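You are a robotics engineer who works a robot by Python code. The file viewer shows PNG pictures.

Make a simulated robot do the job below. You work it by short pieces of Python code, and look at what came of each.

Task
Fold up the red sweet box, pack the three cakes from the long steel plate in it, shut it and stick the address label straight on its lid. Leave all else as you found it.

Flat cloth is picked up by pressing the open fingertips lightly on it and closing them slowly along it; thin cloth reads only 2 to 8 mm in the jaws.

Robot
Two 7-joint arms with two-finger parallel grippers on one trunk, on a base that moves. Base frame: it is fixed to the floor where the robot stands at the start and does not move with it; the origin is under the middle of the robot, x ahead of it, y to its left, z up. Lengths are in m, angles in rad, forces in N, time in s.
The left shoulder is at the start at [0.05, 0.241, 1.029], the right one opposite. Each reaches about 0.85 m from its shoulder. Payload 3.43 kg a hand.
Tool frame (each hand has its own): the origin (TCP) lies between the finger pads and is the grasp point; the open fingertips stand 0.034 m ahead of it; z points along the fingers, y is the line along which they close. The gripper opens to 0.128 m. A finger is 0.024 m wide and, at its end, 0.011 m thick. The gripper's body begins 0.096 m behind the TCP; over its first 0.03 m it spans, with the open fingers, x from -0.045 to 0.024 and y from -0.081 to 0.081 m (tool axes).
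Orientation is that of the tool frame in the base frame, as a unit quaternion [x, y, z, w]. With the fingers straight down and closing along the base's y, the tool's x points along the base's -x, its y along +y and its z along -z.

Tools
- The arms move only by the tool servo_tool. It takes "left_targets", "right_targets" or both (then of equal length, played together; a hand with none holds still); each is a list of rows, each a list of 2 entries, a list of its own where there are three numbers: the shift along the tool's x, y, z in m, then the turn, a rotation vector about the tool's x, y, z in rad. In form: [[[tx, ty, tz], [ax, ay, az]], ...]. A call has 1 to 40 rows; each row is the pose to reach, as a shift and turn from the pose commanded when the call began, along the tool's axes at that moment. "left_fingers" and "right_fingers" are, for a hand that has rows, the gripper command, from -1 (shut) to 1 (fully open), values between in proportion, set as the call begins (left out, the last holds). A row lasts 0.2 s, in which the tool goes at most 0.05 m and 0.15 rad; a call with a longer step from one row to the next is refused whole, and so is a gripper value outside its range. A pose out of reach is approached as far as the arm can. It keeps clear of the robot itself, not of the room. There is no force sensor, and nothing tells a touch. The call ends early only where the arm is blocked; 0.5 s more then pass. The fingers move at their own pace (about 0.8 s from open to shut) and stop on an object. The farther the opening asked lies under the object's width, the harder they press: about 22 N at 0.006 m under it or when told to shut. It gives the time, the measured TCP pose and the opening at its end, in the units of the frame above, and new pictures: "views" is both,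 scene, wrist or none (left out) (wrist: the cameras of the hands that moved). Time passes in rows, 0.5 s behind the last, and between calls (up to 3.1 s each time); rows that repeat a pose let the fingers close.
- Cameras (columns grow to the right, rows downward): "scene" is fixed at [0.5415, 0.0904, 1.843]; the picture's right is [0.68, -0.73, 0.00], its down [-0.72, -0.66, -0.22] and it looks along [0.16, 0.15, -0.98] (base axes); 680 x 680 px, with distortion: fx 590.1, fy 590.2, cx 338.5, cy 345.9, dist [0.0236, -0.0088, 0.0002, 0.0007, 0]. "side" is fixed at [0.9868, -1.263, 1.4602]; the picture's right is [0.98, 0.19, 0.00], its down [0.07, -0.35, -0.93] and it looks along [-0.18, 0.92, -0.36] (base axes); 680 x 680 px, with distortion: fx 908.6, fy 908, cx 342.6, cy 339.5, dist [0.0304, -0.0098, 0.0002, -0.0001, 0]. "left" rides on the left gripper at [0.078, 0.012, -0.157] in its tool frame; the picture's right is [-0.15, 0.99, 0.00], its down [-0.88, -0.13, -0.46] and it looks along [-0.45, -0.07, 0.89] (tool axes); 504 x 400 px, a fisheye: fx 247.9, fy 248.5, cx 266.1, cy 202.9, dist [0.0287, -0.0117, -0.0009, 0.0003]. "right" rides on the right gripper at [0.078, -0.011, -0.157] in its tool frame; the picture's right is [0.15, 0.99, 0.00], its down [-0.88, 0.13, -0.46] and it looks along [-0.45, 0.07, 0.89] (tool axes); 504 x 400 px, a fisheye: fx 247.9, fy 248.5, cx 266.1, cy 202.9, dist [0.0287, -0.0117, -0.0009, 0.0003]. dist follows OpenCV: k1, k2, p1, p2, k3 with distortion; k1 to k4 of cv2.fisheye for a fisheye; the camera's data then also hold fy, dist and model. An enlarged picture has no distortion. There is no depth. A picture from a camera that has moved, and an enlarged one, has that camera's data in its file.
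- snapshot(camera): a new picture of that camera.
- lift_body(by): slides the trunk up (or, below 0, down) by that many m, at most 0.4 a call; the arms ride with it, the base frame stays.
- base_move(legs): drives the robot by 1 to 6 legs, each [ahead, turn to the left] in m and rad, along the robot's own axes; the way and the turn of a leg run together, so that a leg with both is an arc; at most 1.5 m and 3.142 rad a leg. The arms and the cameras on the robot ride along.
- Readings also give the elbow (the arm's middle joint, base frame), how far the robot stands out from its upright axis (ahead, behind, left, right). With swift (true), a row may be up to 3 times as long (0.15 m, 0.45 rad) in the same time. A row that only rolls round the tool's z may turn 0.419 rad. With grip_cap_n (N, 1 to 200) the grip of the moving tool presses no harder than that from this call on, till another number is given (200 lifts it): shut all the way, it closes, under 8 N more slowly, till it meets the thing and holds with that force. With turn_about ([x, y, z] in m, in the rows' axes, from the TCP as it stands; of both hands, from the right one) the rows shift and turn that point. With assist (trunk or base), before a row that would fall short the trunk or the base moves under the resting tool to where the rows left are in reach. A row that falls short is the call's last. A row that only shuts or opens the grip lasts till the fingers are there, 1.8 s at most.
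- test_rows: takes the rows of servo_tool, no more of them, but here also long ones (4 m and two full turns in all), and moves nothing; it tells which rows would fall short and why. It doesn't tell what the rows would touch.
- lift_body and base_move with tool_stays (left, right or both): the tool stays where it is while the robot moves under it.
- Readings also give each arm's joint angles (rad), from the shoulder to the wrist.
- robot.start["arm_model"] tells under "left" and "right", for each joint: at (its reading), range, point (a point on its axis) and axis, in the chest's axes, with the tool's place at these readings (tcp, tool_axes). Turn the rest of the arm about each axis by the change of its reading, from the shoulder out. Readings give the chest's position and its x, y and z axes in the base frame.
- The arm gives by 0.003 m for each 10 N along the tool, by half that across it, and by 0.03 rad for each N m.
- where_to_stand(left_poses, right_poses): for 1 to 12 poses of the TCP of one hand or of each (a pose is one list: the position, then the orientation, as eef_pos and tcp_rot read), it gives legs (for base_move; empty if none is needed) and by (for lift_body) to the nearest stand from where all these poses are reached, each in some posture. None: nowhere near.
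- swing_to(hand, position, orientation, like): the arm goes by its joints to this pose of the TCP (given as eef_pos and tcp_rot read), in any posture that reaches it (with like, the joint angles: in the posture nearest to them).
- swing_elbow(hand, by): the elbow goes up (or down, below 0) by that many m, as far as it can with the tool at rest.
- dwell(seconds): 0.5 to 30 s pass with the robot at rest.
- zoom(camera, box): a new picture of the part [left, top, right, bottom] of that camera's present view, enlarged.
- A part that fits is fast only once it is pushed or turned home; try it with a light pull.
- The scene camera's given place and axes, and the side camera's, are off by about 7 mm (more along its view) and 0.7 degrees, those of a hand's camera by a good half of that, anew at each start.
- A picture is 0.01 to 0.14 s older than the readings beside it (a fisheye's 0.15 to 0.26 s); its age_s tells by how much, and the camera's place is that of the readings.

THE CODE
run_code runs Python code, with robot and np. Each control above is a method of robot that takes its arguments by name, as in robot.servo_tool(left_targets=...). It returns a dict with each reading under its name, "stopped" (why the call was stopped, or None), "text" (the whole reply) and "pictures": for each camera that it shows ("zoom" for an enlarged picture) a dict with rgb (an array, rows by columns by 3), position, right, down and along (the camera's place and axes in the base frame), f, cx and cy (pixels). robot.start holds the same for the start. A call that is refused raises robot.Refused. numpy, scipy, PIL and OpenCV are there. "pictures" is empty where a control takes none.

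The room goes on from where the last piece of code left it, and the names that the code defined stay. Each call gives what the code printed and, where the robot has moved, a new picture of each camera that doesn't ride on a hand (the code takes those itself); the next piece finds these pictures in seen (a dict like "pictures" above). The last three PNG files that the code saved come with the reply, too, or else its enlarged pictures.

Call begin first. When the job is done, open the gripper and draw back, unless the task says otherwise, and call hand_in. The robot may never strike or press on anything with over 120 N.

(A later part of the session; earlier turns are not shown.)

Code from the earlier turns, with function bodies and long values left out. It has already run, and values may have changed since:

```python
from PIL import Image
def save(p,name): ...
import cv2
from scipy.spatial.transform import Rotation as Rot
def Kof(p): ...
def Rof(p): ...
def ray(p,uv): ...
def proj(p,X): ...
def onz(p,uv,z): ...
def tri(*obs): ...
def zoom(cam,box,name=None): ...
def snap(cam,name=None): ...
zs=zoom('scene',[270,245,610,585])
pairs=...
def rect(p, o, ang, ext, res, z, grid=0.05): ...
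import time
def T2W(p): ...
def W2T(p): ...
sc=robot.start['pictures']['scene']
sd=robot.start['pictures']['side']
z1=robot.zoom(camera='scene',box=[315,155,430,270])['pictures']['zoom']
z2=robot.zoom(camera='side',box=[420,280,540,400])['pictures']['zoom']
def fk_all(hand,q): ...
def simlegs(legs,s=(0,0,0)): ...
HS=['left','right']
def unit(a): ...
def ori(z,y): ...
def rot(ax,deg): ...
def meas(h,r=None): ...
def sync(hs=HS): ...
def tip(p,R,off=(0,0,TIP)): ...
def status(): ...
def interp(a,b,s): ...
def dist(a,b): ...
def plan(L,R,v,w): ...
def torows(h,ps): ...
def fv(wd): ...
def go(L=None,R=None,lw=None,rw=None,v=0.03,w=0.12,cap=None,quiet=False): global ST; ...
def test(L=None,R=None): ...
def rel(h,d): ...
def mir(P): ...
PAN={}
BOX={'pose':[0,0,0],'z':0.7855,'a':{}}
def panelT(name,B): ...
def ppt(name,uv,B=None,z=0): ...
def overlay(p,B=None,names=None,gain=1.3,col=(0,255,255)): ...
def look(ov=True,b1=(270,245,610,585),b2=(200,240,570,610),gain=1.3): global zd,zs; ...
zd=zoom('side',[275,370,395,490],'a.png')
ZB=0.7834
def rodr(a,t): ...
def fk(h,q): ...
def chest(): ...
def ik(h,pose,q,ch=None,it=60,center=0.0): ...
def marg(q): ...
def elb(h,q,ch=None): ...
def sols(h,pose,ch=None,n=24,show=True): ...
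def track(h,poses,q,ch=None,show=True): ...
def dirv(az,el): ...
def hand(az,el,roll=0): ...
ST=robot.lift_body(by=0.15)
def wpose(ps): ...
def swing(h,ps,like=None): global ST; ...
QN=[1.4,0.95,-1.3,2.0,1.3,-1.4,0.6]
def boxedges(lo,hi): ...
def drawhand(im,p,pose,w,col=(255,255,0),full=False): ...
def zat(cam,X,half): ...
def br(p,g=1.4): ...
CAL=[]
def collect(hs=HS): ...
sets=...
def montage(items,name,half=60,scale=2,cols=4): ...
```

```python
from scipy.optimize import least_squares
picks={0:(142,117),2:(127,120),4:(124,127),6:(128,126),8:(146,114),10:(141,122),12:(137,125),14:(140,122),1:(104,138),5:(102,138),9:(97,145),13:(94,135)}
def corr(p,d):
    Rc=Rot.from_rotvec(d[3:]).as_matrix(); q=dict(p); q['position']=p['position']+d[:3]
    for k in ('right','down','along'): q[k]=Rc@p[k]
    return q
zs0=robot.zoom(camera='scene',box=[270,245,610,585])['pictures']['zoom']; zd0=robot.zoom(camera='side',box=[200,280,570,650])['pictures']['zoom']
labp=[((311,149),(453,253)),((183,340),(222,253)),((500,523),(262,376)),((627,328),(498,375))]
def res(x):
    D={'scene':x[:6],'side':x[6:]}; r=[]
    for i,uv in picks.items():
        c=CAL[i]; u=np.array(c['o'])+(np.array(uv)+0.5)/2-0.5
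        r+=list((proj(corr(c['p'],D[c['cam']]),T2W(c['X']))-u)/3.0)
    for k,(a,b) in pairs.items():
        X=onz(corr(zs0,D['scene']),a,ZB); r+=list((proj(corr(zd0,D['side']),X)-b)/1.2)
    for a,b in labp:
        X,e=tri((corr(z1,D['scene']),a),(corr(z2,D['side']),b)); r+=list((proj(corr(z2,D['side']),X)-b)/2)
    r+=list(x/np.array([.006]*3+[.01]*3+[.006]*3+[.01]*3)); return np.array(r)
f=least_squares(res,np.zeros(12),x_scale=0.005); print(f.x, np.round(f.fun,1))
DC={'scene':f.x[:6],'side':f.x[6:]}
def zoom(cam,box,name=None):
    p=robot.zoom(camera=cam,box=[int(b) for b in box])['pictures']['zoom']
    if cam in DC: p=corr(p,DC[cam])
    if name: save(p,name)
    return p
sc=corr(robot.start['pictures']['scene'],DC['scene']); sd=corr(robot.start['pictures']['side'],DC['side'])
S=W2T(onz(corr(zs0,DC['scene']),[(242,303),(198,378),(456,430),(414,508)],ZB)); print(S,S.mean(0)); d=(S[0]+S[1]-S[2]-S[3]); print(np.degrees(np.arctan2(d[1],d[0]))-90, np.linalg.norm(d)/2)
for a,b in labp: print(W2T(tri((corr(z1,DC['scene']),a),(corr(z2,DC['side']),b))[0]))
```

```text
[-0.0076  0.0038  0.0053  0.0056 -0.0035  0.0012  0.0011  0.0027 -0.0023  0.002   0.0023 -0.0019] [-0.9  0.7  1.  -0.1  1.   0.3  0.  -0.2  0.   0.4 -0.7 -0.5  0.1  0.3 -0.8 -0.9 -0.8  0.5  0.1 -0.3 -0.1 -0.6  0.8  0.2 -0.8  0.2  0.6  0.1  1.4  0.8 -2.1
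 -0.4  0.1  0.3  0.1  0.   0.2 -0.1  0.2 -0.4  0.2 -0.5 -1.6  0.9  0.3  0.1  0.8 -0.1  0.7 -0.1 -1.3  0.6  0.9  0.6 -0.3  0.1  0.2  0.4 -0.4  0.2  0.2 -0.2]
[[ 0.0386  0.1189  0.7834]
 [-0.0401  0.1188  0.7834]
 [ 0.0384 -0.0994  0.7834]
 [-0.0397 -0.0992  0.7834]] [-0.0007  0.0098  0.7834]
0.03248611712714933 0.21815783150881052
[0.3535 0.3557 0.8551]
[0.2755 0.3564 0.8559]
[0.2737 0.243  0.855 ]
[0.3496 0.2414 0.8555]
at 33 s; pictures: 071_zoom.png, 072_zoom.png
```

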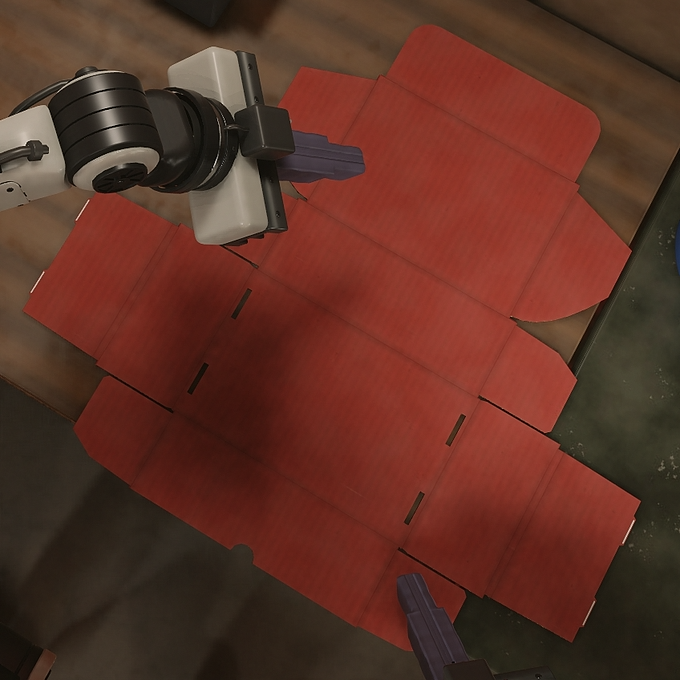

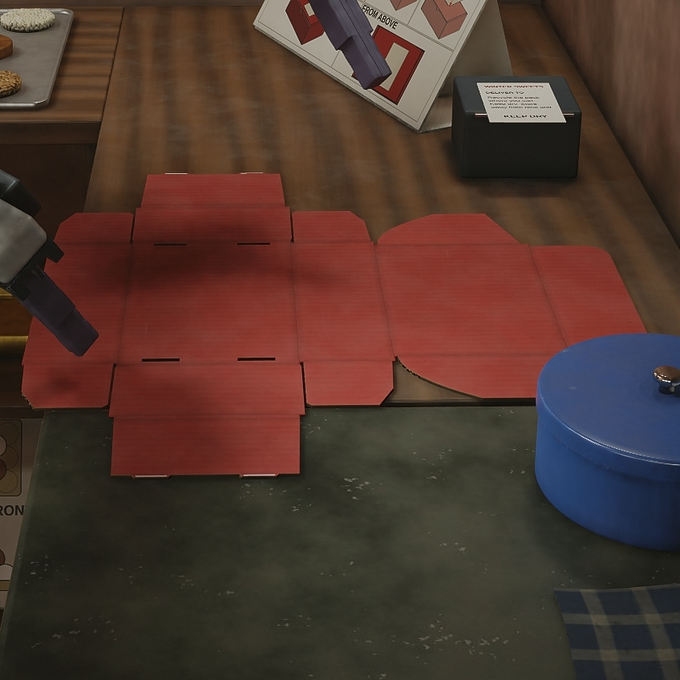

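```python
SCL=1.007
for k,(par,pt,ax,P) in list(PAN.items()):
    PAN[k]=(par,None if pt is None else tuple(np.array(pt)*SCL),ax,[tuple(np.array(x)*SCL) for x in P])
BOX['pose']=[-0.7,9.8,0]
def low(Rm,w=0):
    return min((Rm@np.array([sx*0.011,sy*(w/2+0.009),0]))[2] for sx in (-1,1) for sy in (-1,1))
def ontab(u,v,Rm,dz=0,w=0,z=None): return tip([u,v,(ZB if z is None else z)-low(Rm,w)+dz],Rm)
HR=hand(70,65)
HL=hand(-40,35)
go(L=tip([-0.19,0.09,0.86],HL),R=ontab(0.012,-0.03,HR,0.02),v=0.04,quiet=True)
go(L=tip([-0.185,0.085,0.755],HL),R=ontab(0.012,-0.03,HR,-0.004),v=0.02)
go(L=tip([-0.150,0.055,0.755],HL),v=0.02)
def look(ov=True,b1=(270,245,610,585),b2=(170,240,540,610),gain=1.3,hands=False):
    global zs,zd
    zs=zoom('scene',b1); zd=zoom('side',b2)
    for p,n in ((zs,'a.png'),(zd,'b.png')):
        im=overlay(p,gain=gain) if ov else br(p,gain)
        if hands:
            for h in HS: drawhand(im,p,meas(h),ST[h+'_grip_width'])
        Image.fromarray(im).save(n)
look(hands=True)
```

```text
STOP None
time: 35.5
left_eef_pos: [0.5245, 0.0831, 0.8956]
left_tcp_rot: [0.23, 0.864, -0.116, 0.433]
left_grip_width: 0.0001
left_joint angles: [0.6, 1.094, -1.318, 2.513, 0.127, -0.852, 0.922]
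left_elbow: [0.2279, 0.4463, 1.0568]
left hand out of reach, approached as far as the arm can: row 8 (row 8: joint 4 at its end (1 is at the shoulder); short by 0.02 m and 0.017 rad)
right_eef_pos: [0.6994, -0.0477, 0.8381]
right_tcp_rot: [-0.616, 0.754, 0.142, 0.177]
right_grip_width: 0.0
right_joint angles: [1.072, 0.635, -1.325, 1.667, 1.255, -1.094, -0.197]
right_elbow: [0.5524, -0.4207, 1.0658]
left joints allow a turn about the tool's z of: [4.712, -3.491]
right joints allow a turn about the tool's z of: [4.014, -2.793]
trunk travel left (down, up): [-0.36, 0.041]
robot x, y, heading: [0.1899, -0.0813, 0.205]
stands out: [0.555, 0.28, 0.569, 0.478]
chest position: [0.1909, -0.0785, 1.1859]
chest axes: [[0.9785, 0.206, -0.0001], [-0.206, 0.9785, 0.0002], [0.0001, -0.0002, 1.0]]
left tip [-131.    92.   875.2] err [59.   2.  15.3] rerr [ 1.1  1.4 -1.6] w 0.0001 q [ 0.6   1.09 -1.32  2.51  0.13 -0.85  0.92]
right tip [ -0.7 -39.8 807.6] err [-12.7  -9.8  -0.4] rerr [ 1.1 -0.7 -3.3] w 0.0 q [ 1.07  0.64 -1.32  1.67  1.25 -1.09 -0.2 ]
chest [-0.5108  0.0198  1.1859] t 35.5
Traceback (most recent call last):
  File "code21", line 11, in <module>
    go(L=tip([-0.19,0.09,0.86],HL),R=ontab(0.012,-0.03,HR,0.02),v=0.04,quiet=True)
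    ~~^^^^^^^^^^^^^^^^^^^^^^^^^^^^^^^^^^^^^^^^^^^^^^^^^^^^^^^^^^^^^^^^^^^^^^^^^^^^
  File "code11", line 63, in go
    print('STOP',ST['stopped']); print(ST['text']); status(); raise RuntimeError('stopped')
                                                              ^^^^^^^^^^^^^^^^^^^^^^^^^^^^^
RuntimeError: stopped
at 35 s; pictures: scene, side
```

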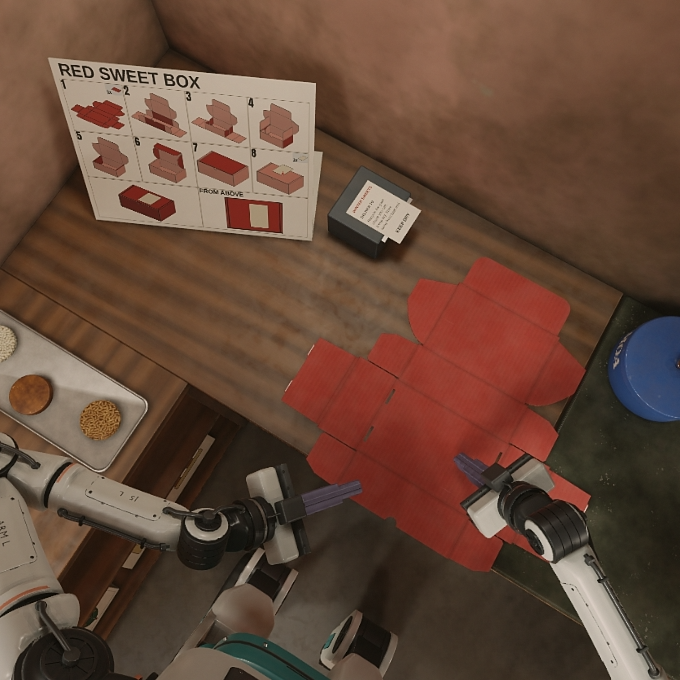

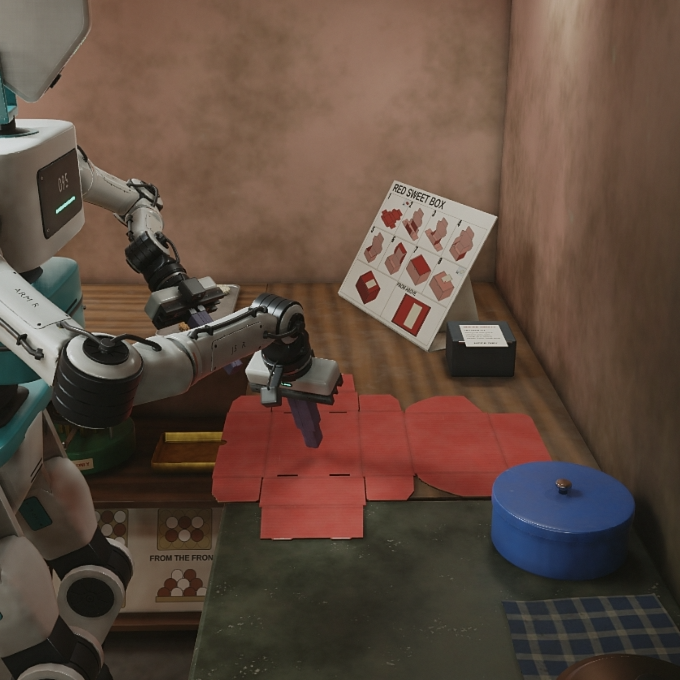

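```python
sync()
print(test(L=[tip([-0.185,0.0,0.83],hand(-50,35)),tip([-0.185,0.02,0.755],hand(-50,35)),tip([-0.15,0.0,0.755],hand(-50,35))]).keys())
for z in (0.86,0.8,0.755):
    for az in (-40,-55,-70):
        ps=tip([-0.185,0.03,z],hand(az,35)); wr=ps[0]-0.236*ps[1][:,2]; sh=chest()[0]+[0.05,0.241,0]; print(z,az,np.linalg.norm(wr-sh))
ps=meas('left'); print(np.linalg.norm(ps[0]-0.236*ps[1][:,2]-sh))
```

```text
every row is in reach
dict_keys(['stopped', 'text', 'every row is in reach', 'pictures'])
0.86 -40 0.22008837122399036
0.86 -55 0.2321983540294586
0.86 -70 0.2643154140830811
0.8 -40 0.26937523013494585
0.8 -55 0.27935675949619665
0.8 -70 0.3065726040991541
0.755 -40 0.30883831887724783
0.755 -55 0.3175819448156419
0.755 -70 0.3417672514750444
0.22616428407499115
at 35 s; pictures: scene, side
```

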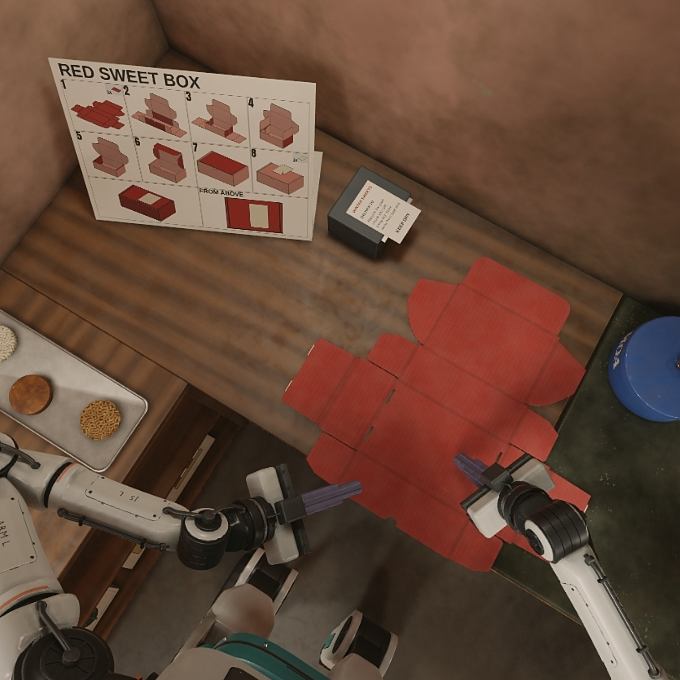

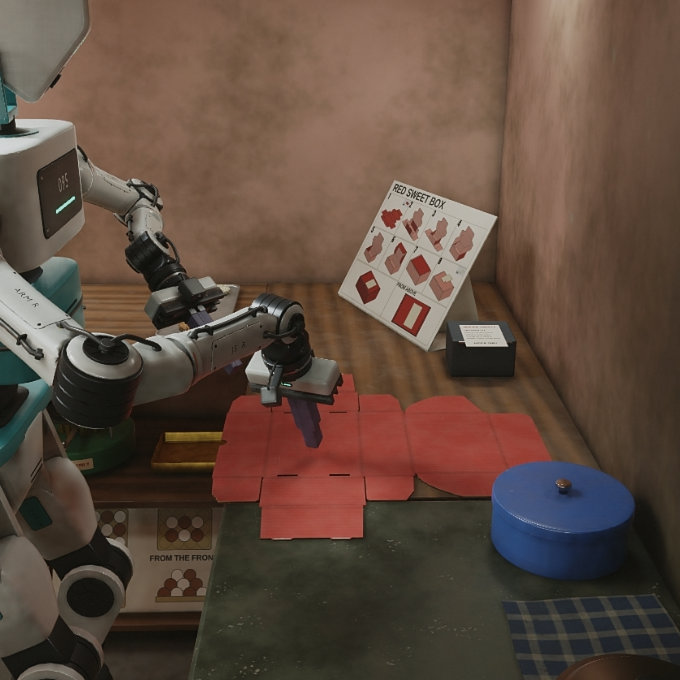

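```python
_go=go
def go(L=None,R=None,chk=True,**kw):
    if chk and (L is not None or R is not None):
        out=plan(L,R,10,10); n=len(next(iter(out.values())))
        if n<=40:
            try:
                r=robot.test_rows(**{h+'_targets':torows(h,out[h]) for h in out})
                if 'every row is in reach' not in r['text']: print(r['text']); raise RuntimeError('not reachable')
            except robot.Refused as e: print('test refused',e)
    _go(L=L,R=R,**kw)
def look(ov=True,b1=(270,245,610,585),b2=(170,240,540,610),gain=1.3,hands=False):
    global zs,zd
    zs=zoom('scene',b1); zd=zoom('side',b2)
    for p,n in ((zs,'a.png'),(zd,'b.png')):
        im=overlay(p,gain=gain) if ov else br(p,gain)
        if hands:
            for h in HS: drawhand(im,p,meas(h),ST[h+'_grip_width'])
        Image.fromarray(im).save(n)
HL=hand(-45,35)
go(L=tip([-0.185,0.03,0.825],HL),R=ontab(0.012,-0.03,HR,0.02),v=0.03)
go(L=tip([-0.185,0.03,0.755],HL),v=0.02)
look(hands=True)
```

```text
left tip [-187.2   28.7  824.8] err [-2.1 -1.2 -0.2] rerr [ 0.2 -0.1  0.1] w 0.0001 q [ 0.37  0.86 -1.42  2.43 -0.23 -0.92  0.93]
right tip [ 13.4 -30.3 808.8] err [ 1.4 -0.2  0.8] rerr [-0.2 -0.  -0.1] w 0.0 q [ 1.1   0.57 -1.33  1.57  1.3  -1.13 -0.29]
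chest [-0.5109  0.0199  1.1859] t 36.7
left tip [-187.4   29.5  752.2] err [-2.4 -0.4 -2.7] rerr [ 0.1 -0.1 -0.2] w 0.0001 q [ 0.27  0.83 -1.44  2.2  -0.42 -0.73  1.04]
right tip [ 13.5 -30.1 808.6] err [ 1.5 -0.   0.6] rerr [-0.2 -0.1 -0.3] w 0.0 q [ 1.1   0.57 -1.33  1.57  1.3  -1.13 -0.29]
chest [-0.5106  0.0191  1.1884] t 37.9
at 38 s; pictures: scene, side, a.png, b.png
```

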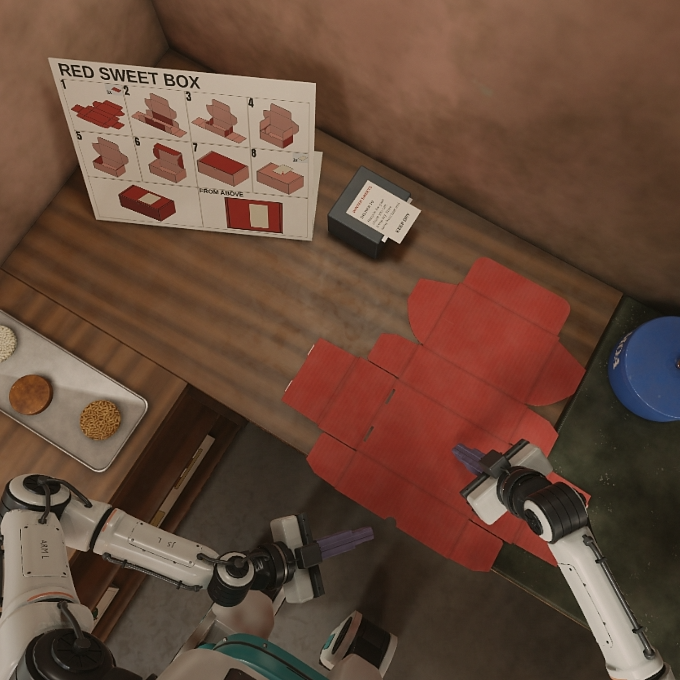

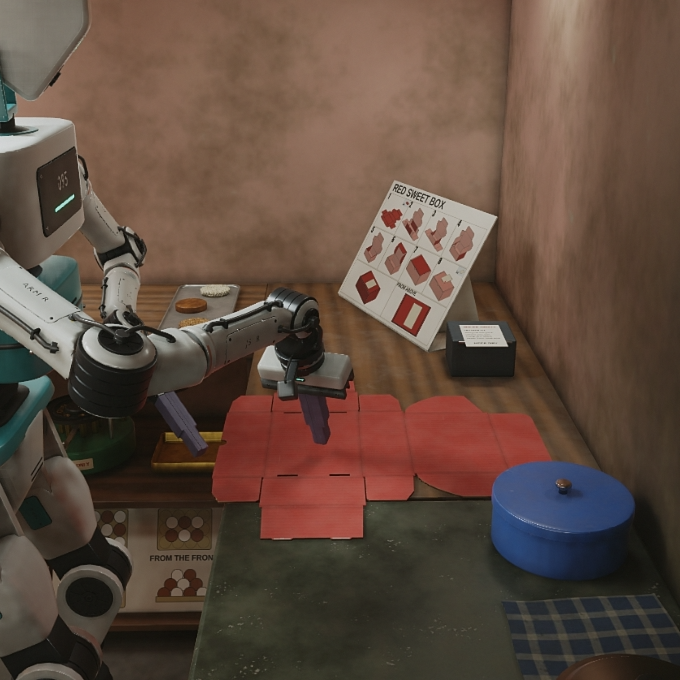

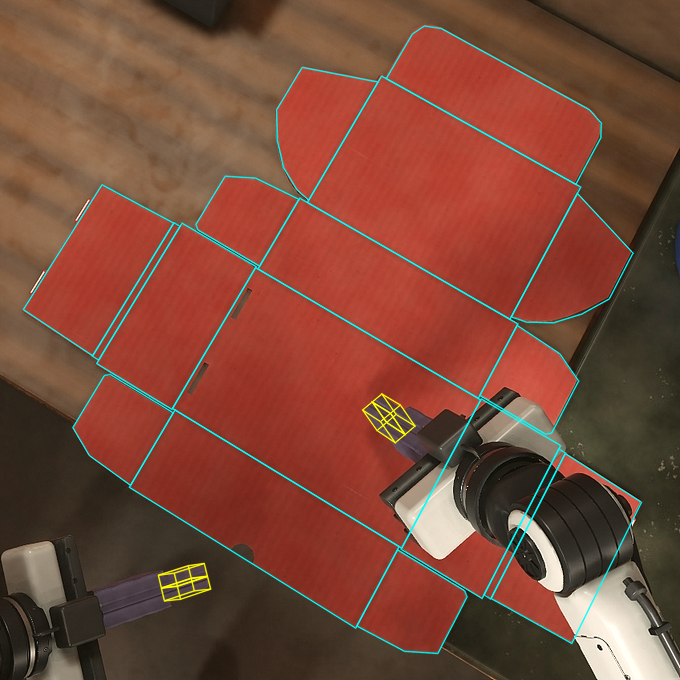

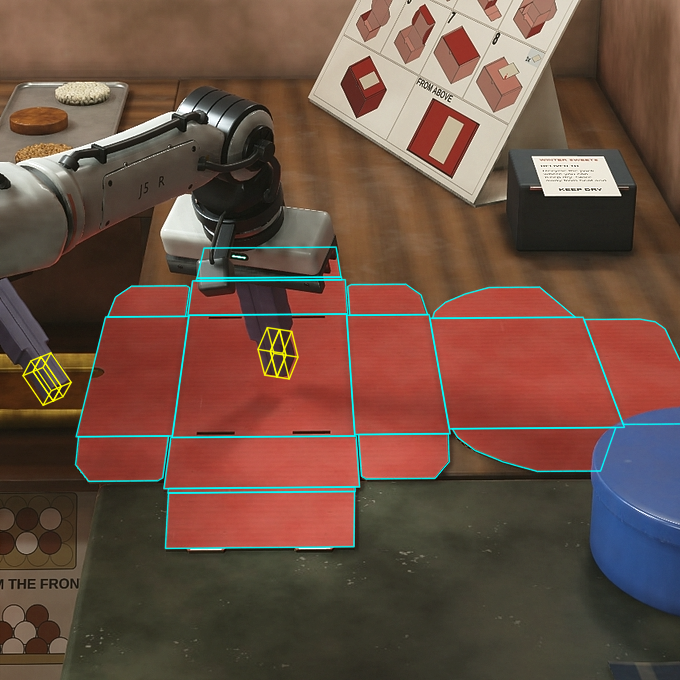

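```python
def supp(Rm,n,w=0):
    C=np.array([[sx*0.011,sy*(w/2+0.009),0] for sx in (-1,1) for sy in (-1,1)])@Rm.T
    return (C@n).max()
def withang(B=None,**a):
    B=B or BOX; C=dict(B); C['a']=dict(B['a']); C['a'].update(a); return C
def push(name,uv,Rm,B=None,gap=0,w=0,inner=False):
    # fingertip touching the outer (or inner) face of a panel at blank coordinates uv
    Rp,_=panelT(name,B or BOX); n=Rp[:,2]*(-1 if inner else 1); X=ppt(name,uv,B,z=0 if inner else -3)
    return tip(X-n*(supp(Rm,n,w)+gap),Rm)
go(L=tip([-0.185,0.07,0.755],HL),R=ontab(0.012,-0.03,HR,-0.005),v=0.01)
path=[tip([-0.147,0.05,0.76],HL),tip([-0.147,0.05,0.785],HL)]+[push('F',(-135,40),HL,withang(F=t)) for t in (25,35,45,55,65,75,85,90)]
go(L=path,v=0.01)
BOX['a']['F']=90; look()
```

```text
left tip [-187.7   70.   753.9] err [-2.6  0.1 -1. ] rerr [ 0.1 -0.1 -0.2] w 0.0001 q [ 0.24  0.96 -1.39  2.22 -0.45 -0.62  1.1 ]
right tip [ 12.  -29.3 789.1] err [0.  0.8 6.1] rerr [ 0.1 -0.1 -0.1] w 0.0 q [ 1.06  0.56 -1.34  1.53  1.28 -1.09 -0.32]
chest [-0.5121  0.0189  1.1889] t 39.2
left tip [-91.2  50.8 839.6] err [-4.   1.  -3.3] rerr [ 0.3  0.6 -0.3] w 0.0001 q [ 0.7   0.91 -1.41  2.27  0.14 -0.75  0.88]
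right tip [ 16.8 -30.2 790.6] err [ 4.8 -0.2  7.6] rerr [ 0.2 -0.9 -0.3] w 0.0 q [ 1.07  0.56 -1.33  1.53  1.27 -1.08 -0.31]
chest [-0.5109  0.0198  1.1875] t 44.1
at 44 s; pictures: scene, side, a.png, b.png
```

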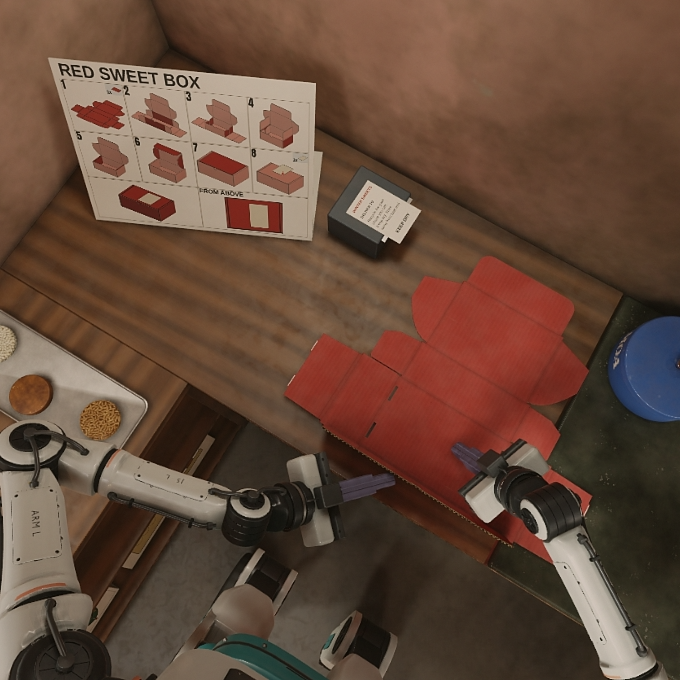

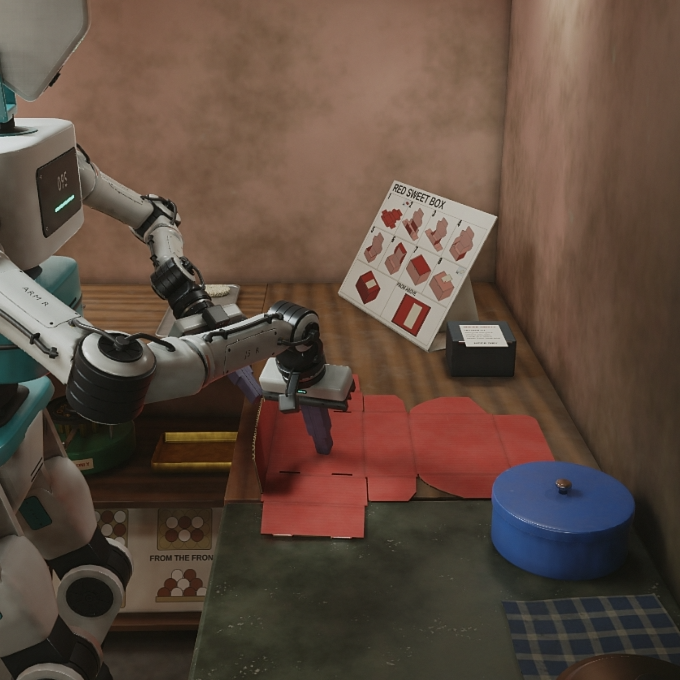

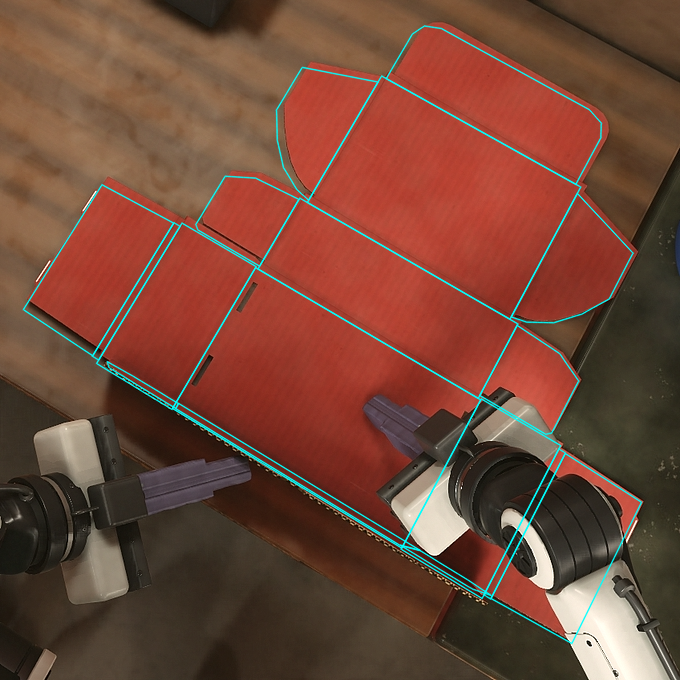

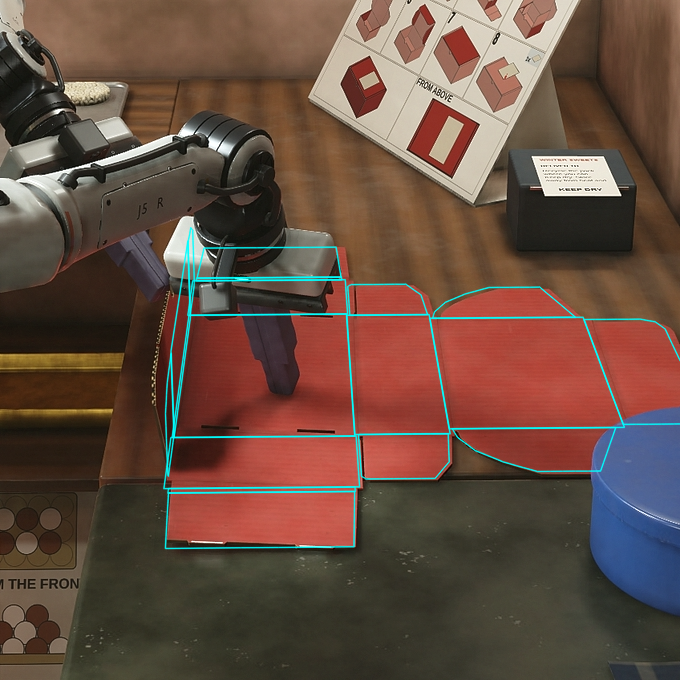

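```python
go(L=[tip([-0.13,0.05,0.835],HL),tip([-0.185,0.05,0.81],HL)],v=0.01)
ST=robot.dwell(seconds=2)
BOX['a']['F']=45;BOX['pose']=[3,9.5,-0.5]; look(b2=(190,370,350,530))
```

```text
left tip [-186.    48.1  808.2] err [-0.9 -1.9 -1.8] rerr [-0.  -0.1 -0.3] w 0.0001 q [ 0.37  0.94 -1.45  2.39 -0.3  -0.81  1.  ]
right tip [ 14.  -31.  787.9] err [ 2.  -0.9  4.9] rerr [ 0.2 -0.6 -0.2] w 0.0 q [ 1.06  0.56 -1.34  1.53  1.27 -1.08 -0.31]
chest [-0.5117  0.02    1.1876] t 47.0
at 49 s; pictures: scene, side, a.png, b.png
```

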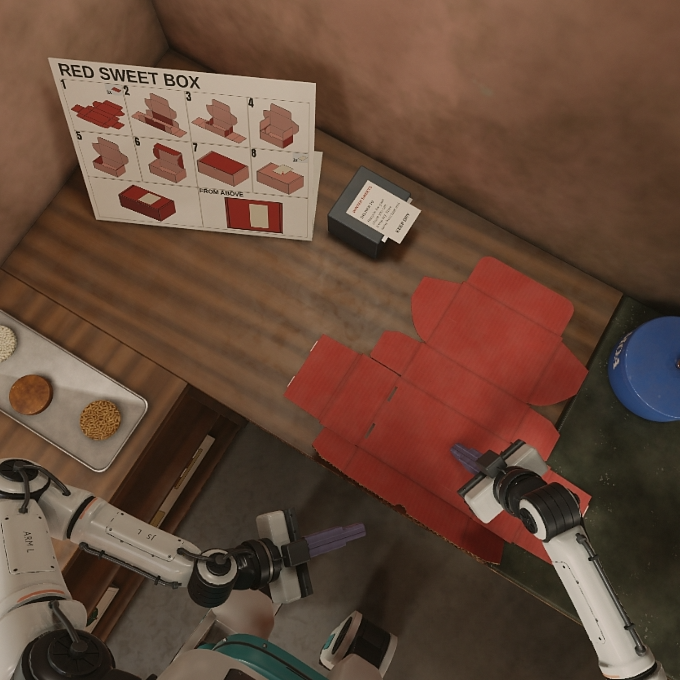

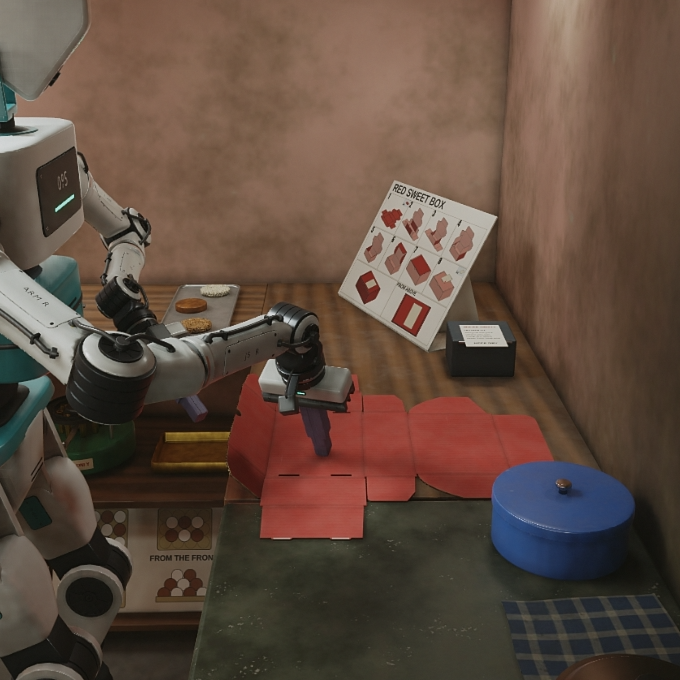

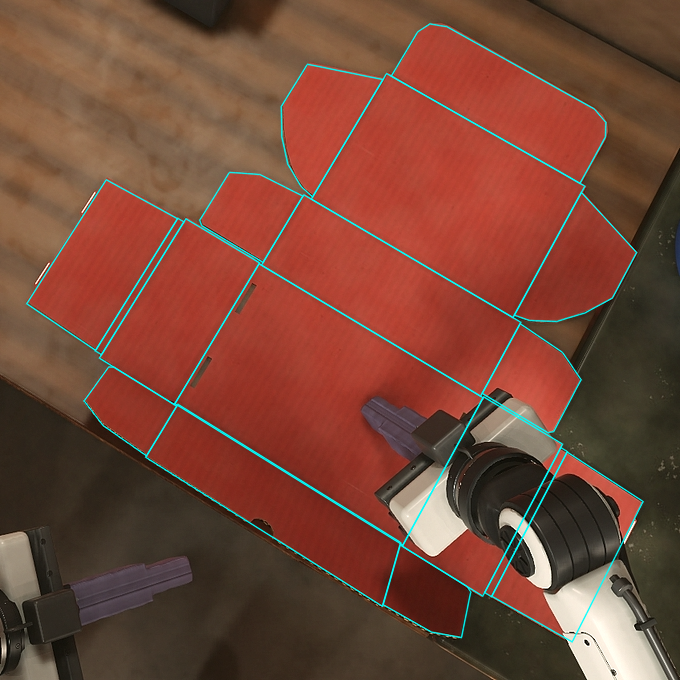

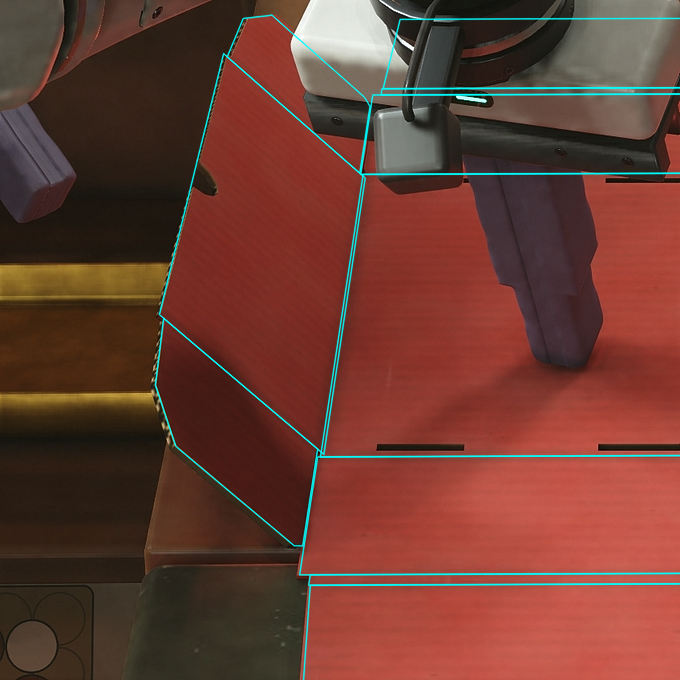

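```python
HR=hand(90,68)
go(R=[rel('right',[0,0,0.02]),ontab(0.028,-0.01,HR,0.012),ontab(0.028,-0.01,HR,-0.007)],v=0.01)
HL2=hand(-35,42)
path=[push('F',(-135,35),HL2,withang(F=45),gap=0.015)]+[push('F',(-135,35),HL2,withang(F=t)) for t in (45,55,65,75,85,95,105,115,125,132)]
go(L=path,v=0.012)
BOX['a']['F']=130; look(b2=(190,340,380,530),hands=True)
```

```text
left tip [-186.2   48.2  808.6] err [-1.2 -1.8 -1.4] rerr [ 0.1 -0.2 -0.2] w 0.0001 q [ 0.37  0.94 -1.45  2.39 -0.3  -0.81  1.  ]
right tip [ 29.5 -10.5 787.9] err [ 1.5 -0.4  7.4] rerr [0.2 0.1 0. ] w 0.0 q [ 1.14  0.37 -1.35  1.21  1.46 -1.21 -0.82]
chest [-0.5111  0.0196  1.1879] t 50.9
left tip [-39.1  44.3 831.6] err [-4.4 -0.4  0. ] rerr [-0.2 -0.  -0.2] w 0.0001 q [ 0.72  0.7  -1.29  2.13  0.28 -1.02  0.86]
right tip [ 31.   -8.9 787.4] err [3.1 1.1 6.9] rerr [ 0.3 -0.5 -0.2] w 0.0 q [ 1.14  0.37 -1.35  1.21  1.46 -1.2  -0.82]
chest [-0.5108  0.0199  1.1874] t 55.1
at 55 s; pictures: scene, side, a.png, b.png
```

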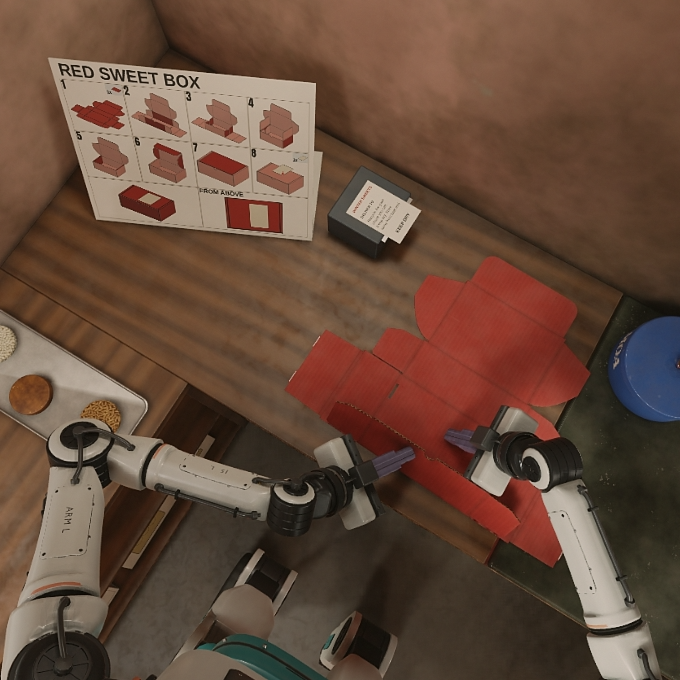

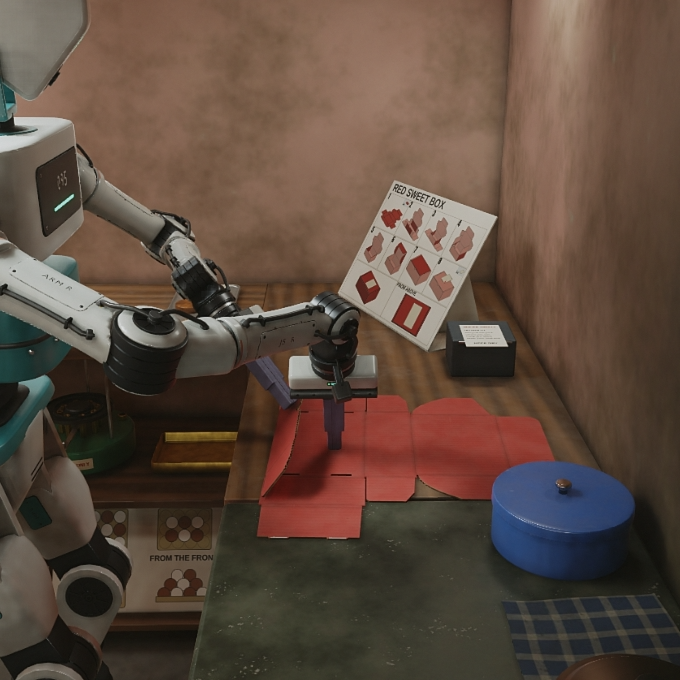

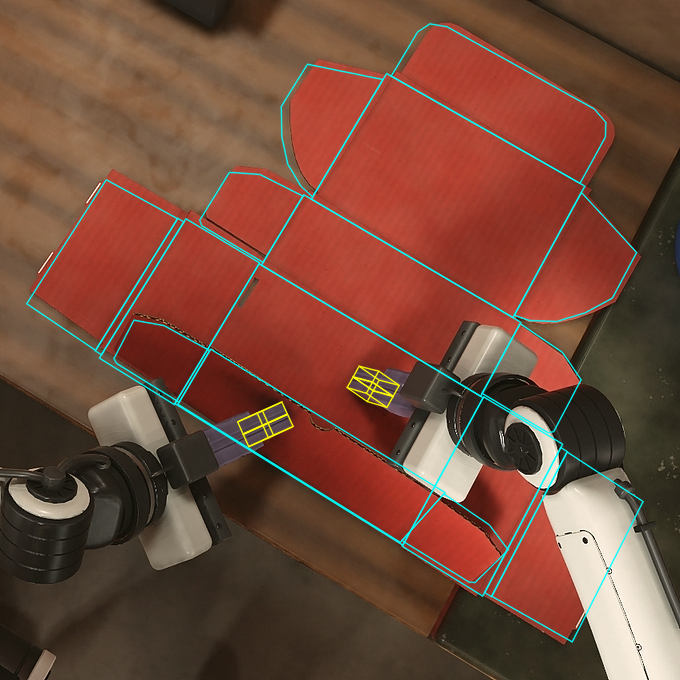

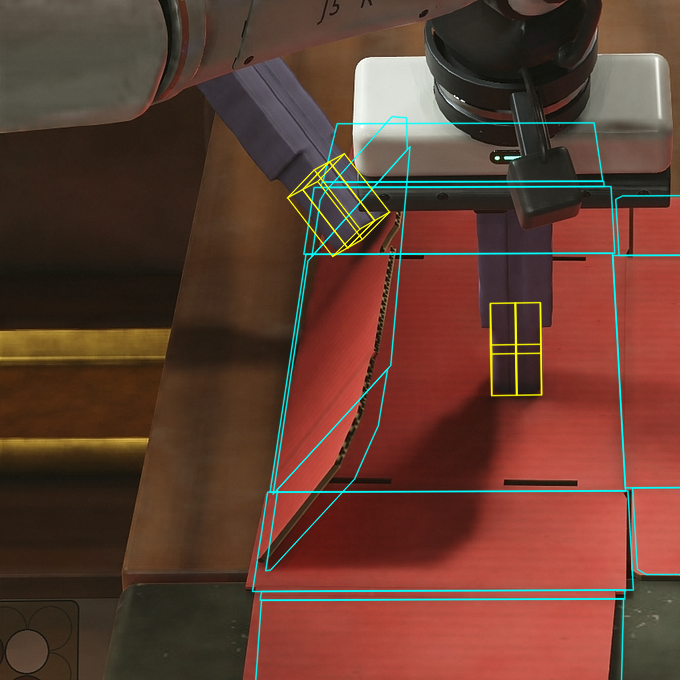

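```python
go(L=[tip([-0.08,0.045,0.85],HL2),tip([-0.13,0.05,0.85],HL2)],v=0.012)
ST=robot.dwell(seconds=2)
from matplotlib.path import Path as _P
```

```text
left tip [-132.8   50.1  849. ] err [-2.7  0.2 -0.9] rerr [-0.  -0.3  0.1] w 0.0001 q [ 0.58  0.77 -1.35  2.44  0.06 -1.22  0.96]
right tip [ 31.   -8.9 787.4] err [3.  1.2 6.9] rerr [ 0.4 -0.5 -0.2] w 0.0 q [ 1.15  0.37 -1.35  1.21  1.46 -1.2  -0.82]
chest [-0.5112  0.0194  1.1889] t 57.6
Traceback (most recent call last):
  File "code27", line 4, in <module>
    from matplotlib.path import Path as _P
ModuleNotFoundError: No module named 'matplotlib'
at 60 s; pictures: scene, side
```

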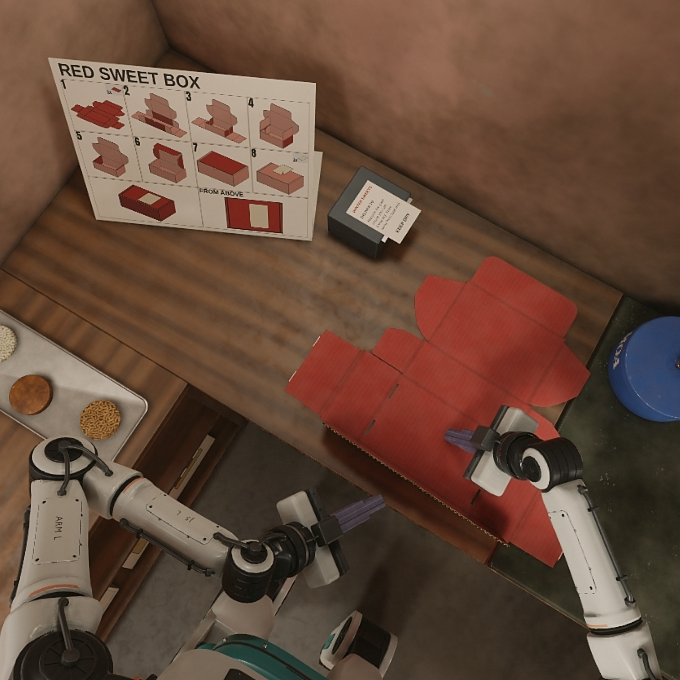

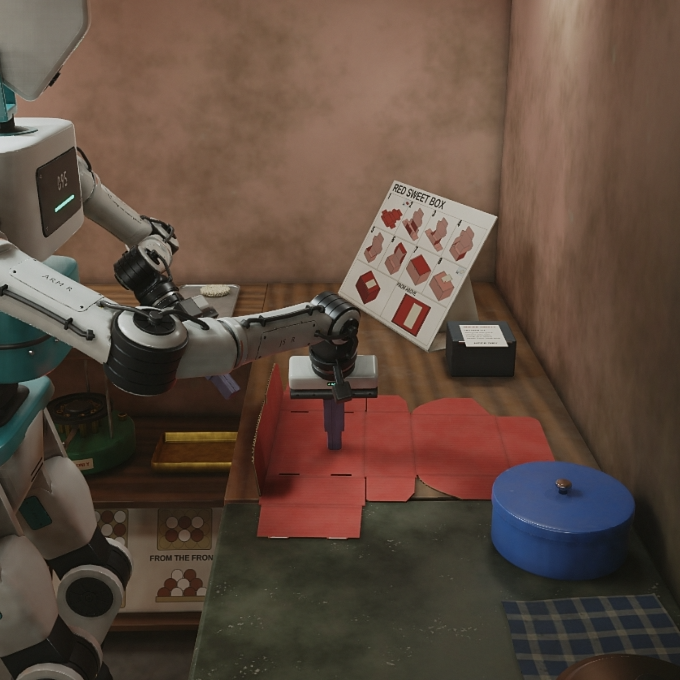

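```python
def inpoly(P,x,y):
    P=np.array(P);ins=np.zeros(len(x),bool)
    for i in range(len(P)):
        a,b=P[i],P[(i+1)%len(P)]
        if a[1]!=b[1]: ins^=((a[1]>y)!=(b[1]>y))&(x<(b[0]-a[0])*(y-a[1])/(b[1]-a[1])+a[0])
    return ins
def visible(Xs,own,cam,B):
    vis=np.ones(len(Xs),bool)
    for n in PAN:
        Rp,t=panelT(n,B); o=Rp.T@(cam-t); Y=(Xs-t)@Rp; den=Y[:,2]-o[2]; s=(-0.0015-o[2])/np.where(abs(den)<1e-9,1e-9,den)
        H=o+(Y-o)*s[:,None]; L=np.linalg.norm(Y-o,axis=1)
        vis&=~((s>0)&((1-s)*L>0.006)&inpoly(PAN[n][3],H[:,0]*1000,H[:,1]*1000)&(own!=n))
    return vis
SAMP={}
for n in PAN:
    P=np.array(PAN[n][3]);S_=[];D_=[]
    for i in range(len(P)):
        a,b=P[i],P[(i+1)%len(P)];L=np.linalg.norm(b-a);k=max(1,int(L/7))
        S_+=[a+(b-a)*(j+.5)/k for j in range(k)];D_+=[(b-a)/L]*k
    SAMP[n]=(np.array(S_),np.array(D_))
def setp(B,keys,x):
    C=withang(B);C['pose']=list(B['pose'])
    for k,v_ in zip(keys,x):
        if k in('u','v','yaw'): C['pose'][('u','v','yaw').index(k)]=float(v_)
        else: C['a'][k]=float(v_)
    return C
def getp(B,keys): return np.array([B['pose'][('u','v','yaw').index(k)] if k in('u','v','yaw') else B['a'].get(k,0) for k in keys],float)
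def edgefit(keys,pics,B=None,rng_=(10,6,4,3),names=None):
    B=B or BOX; names=names or list(PAN); x0=getp(B,keys); x=x0.copy()
    ims=[cv2.GaussianBlur(p['rgb'].astype(np.float32),(0,0),1.0) for p in pics]
    def pts(C,d=0): return np.concatenate([ppt(n,SAMP[n][0]+d*SAMP[n][1],C,z=-0.7) for n in names])
    own=np.concatenate([[n]*len(SAMP[n][0]) for n in names])
    for Rg in rng_:
        C=setp(B,keys,x); X=pts(C);X2=pts(C,1); obs=[]
        for p,im in zip(pics,ims):
            U=proj(p,T2W(X));T_=proj(p,T2W(X2))-U;N=np.c_[-T_[:,1],T_[:,0]];N/=np.linalg.norm(N,axis=1,keepdims=True)+1e-9
            ok=visible(X,own,W2T(p['position']),C)&(U.min(1)>Rg+3)&(U[:,0]<im.shape[1]-Rg-3)&(U[:,1]<im.shape[0]-Rg-3)
            ss=np.arange(-Rg-1,Rg+1.01,0.5); Q=(U[:,None,:]+N[:,None,:]*ss[None,:,None]).astype(np.float32)
            V=cv2.remap(im,Q[...,0],Q[...,1],cv2.INTER_LINEAR)
            red=(V[...,0]>1.9*V[...,1])&(V[...,0]>35)
            G=np.abs(V[:,4:,0]-V[:,:-4,0]-0.7*(V[:,4:,1]-V[:,:-4,1]))*(red[:,4:]|red[:,:-4])*np.exp(-0.5*(ss[2:-2]/Rg)**2)
            j=G.argmax(1);g=G.max(1);ok&=g>6
            obs.append((p,ok,(U+N*ss[2:-2][j][:,None])[ok],N[ok],np.clip(g[ok]/20,0,1)))
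        def rs(x):
            X=T2W(pts(setp(B,keys,x))); return np.concatenate([((proj(p,X[ok])-Ut)*N).sum(1)*w_ for p,ok,Ut,N,w_ in obs if ok.sum()>1]+[(x-x0)*0.05])
        f=least_squares(rs,x,loss='cauchy',f_scale=1.5,diff_step=None); x=f.x
    C=setp(B,keys,x); print('fit',dict(zip(keys,np.round(x,1).tolist())),'n',[int(o[1].sum()) for o in obs],'med',round(float(np.median(abs(f.fun))),2)); return C
def lookfit(keys,b1=(270,245,610,585),b2=(170,240,540,610),gain=1.3,hands=False,**kw):
    global zs,zd,BOX
    zs=zoom('scene',b1); zd=zoom('side',b2)
    BOX=edgefit(keys,[zs,zd],**kw)
    for p,n in ((zs,'a.png'),(zd,'b.png')):
        im=overlay(p,gain=gain)
        if hands:
            for h in HS: drawhand(im,p,meas(h),ST[h+'_grip_width'])
        Image.fromarray(im).save(n)
BOX['a']['F']=85; BOX['pose']=[3,9.5,-1.5]
t=time.time(); lookfit(['u','v','yaw','F']); print(time.time()-t)
```

```text
fit {'u': 6.4, 'v': 12.4, 'yaw': -2.3, 'F': 82.0} n [388, 295] med 0.46
4.2954418659210205
at 60 s; pictures: a.png, b.png
```

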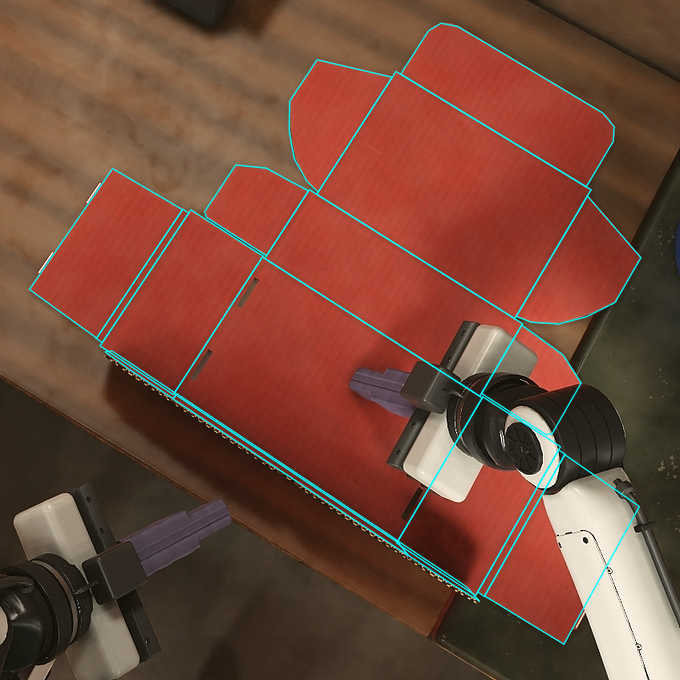

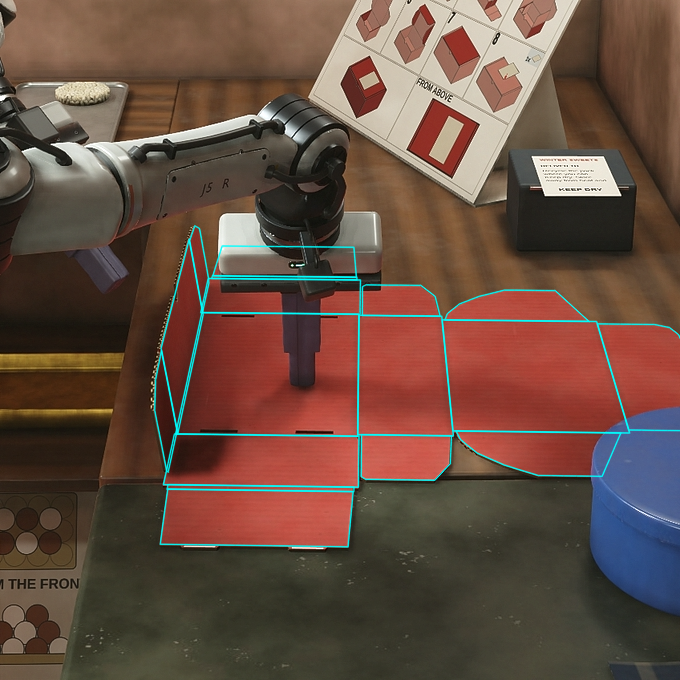

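```python
go(L=[tip([-0.15,0.06,0.86],hand(-50,42)),tip([-0.12,0.22,0.90],hand(-75,50)),tip([-0.02,0.3,0.92],hand(-60,55))],R=[rel('right',[0,0,0.03]),tip([0.03,0.0,0.83],hand(45,85)),tip([0.035,0.01,0.82],hand(-2.3,90))],v=0.035)
go(rw=0.10,quiet=True)
go(R=tip([0.035,0.012,0.79],hand(-2.3,90)),v=0.02,quiet=True)
go(R=tip([0.035,0.012,ZB-0.0035],hand(-2.3,90)),v=0.005)
go(R=tip([-0.02,0.016,ZB-0.0035],hand(0,90)),v=0.006)
BOX['pose']=[-48,16,0]; lookfit(['u','v','yaw','F'],b1=(240,260,600,620))
```

```text
left tip [-21.6 299.6 918.5] err [-1.5 -0.4 -1.5] rerr [-0.2 -0.1 -0.1] w 0.0001 q [ 1.19  1.33 -1.3   1.83  1.83 -1.   -0.68]
right tip [ 34.6  10.2 819.4] err [-0.3  0.2 -0.6] rerr [-0.1  0.1 -0.2] w 0.0 q [ 1.28  0.04 -1.4   0.98  1.24 -1.54  0.96]
chest [-0.5107  0.0191  1.1915] t 63.4
left tip [-22.1 299.4 918.9] err [-2.1 -0.5 -1. ] rerr [ 0.  -0.1  0. ] w 0.0001 q [ 1.19  1.33 -1.3   1.83  1.83 -1.   -0.68]
right tip [ 35.6  12.7 782.6] err [0.7 0.7 2.7] rerr [ 0.   0.1 -0.2] w 0.1001 q [ 1.22  0.01 -1.41  0.9   1.2  -1.47  0.92]
chest [-0.5122  0.0198  1.1929] t 66.2
left tip [-22.  299.6 918.6] err [-1.9 -0.3 -1.3] rerr [ 0.  -0.1  0. ] w 0.0001 q [ 1.19  1.33 -1.3   1.83  1.83 -1.   -0.68]
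right tip [-18.7  16.1 783.2] err [1.4 0.2 3.3] rerr [ 0.1 -0.5 -0. ] w 0.1003 q [ 1.17  0.13 -1.43  1.24  1.16 -1.52  1.1 ]
chest [-0.5118  0.0199  1.1927] t 68.5
fit {'u': -41.1, 'v': 13.8, 'yaw': -2.0, 'F': 81.5} n [107, 143] med 0.47
at 69 s; pictures: scene, side, a.png, b.png
```

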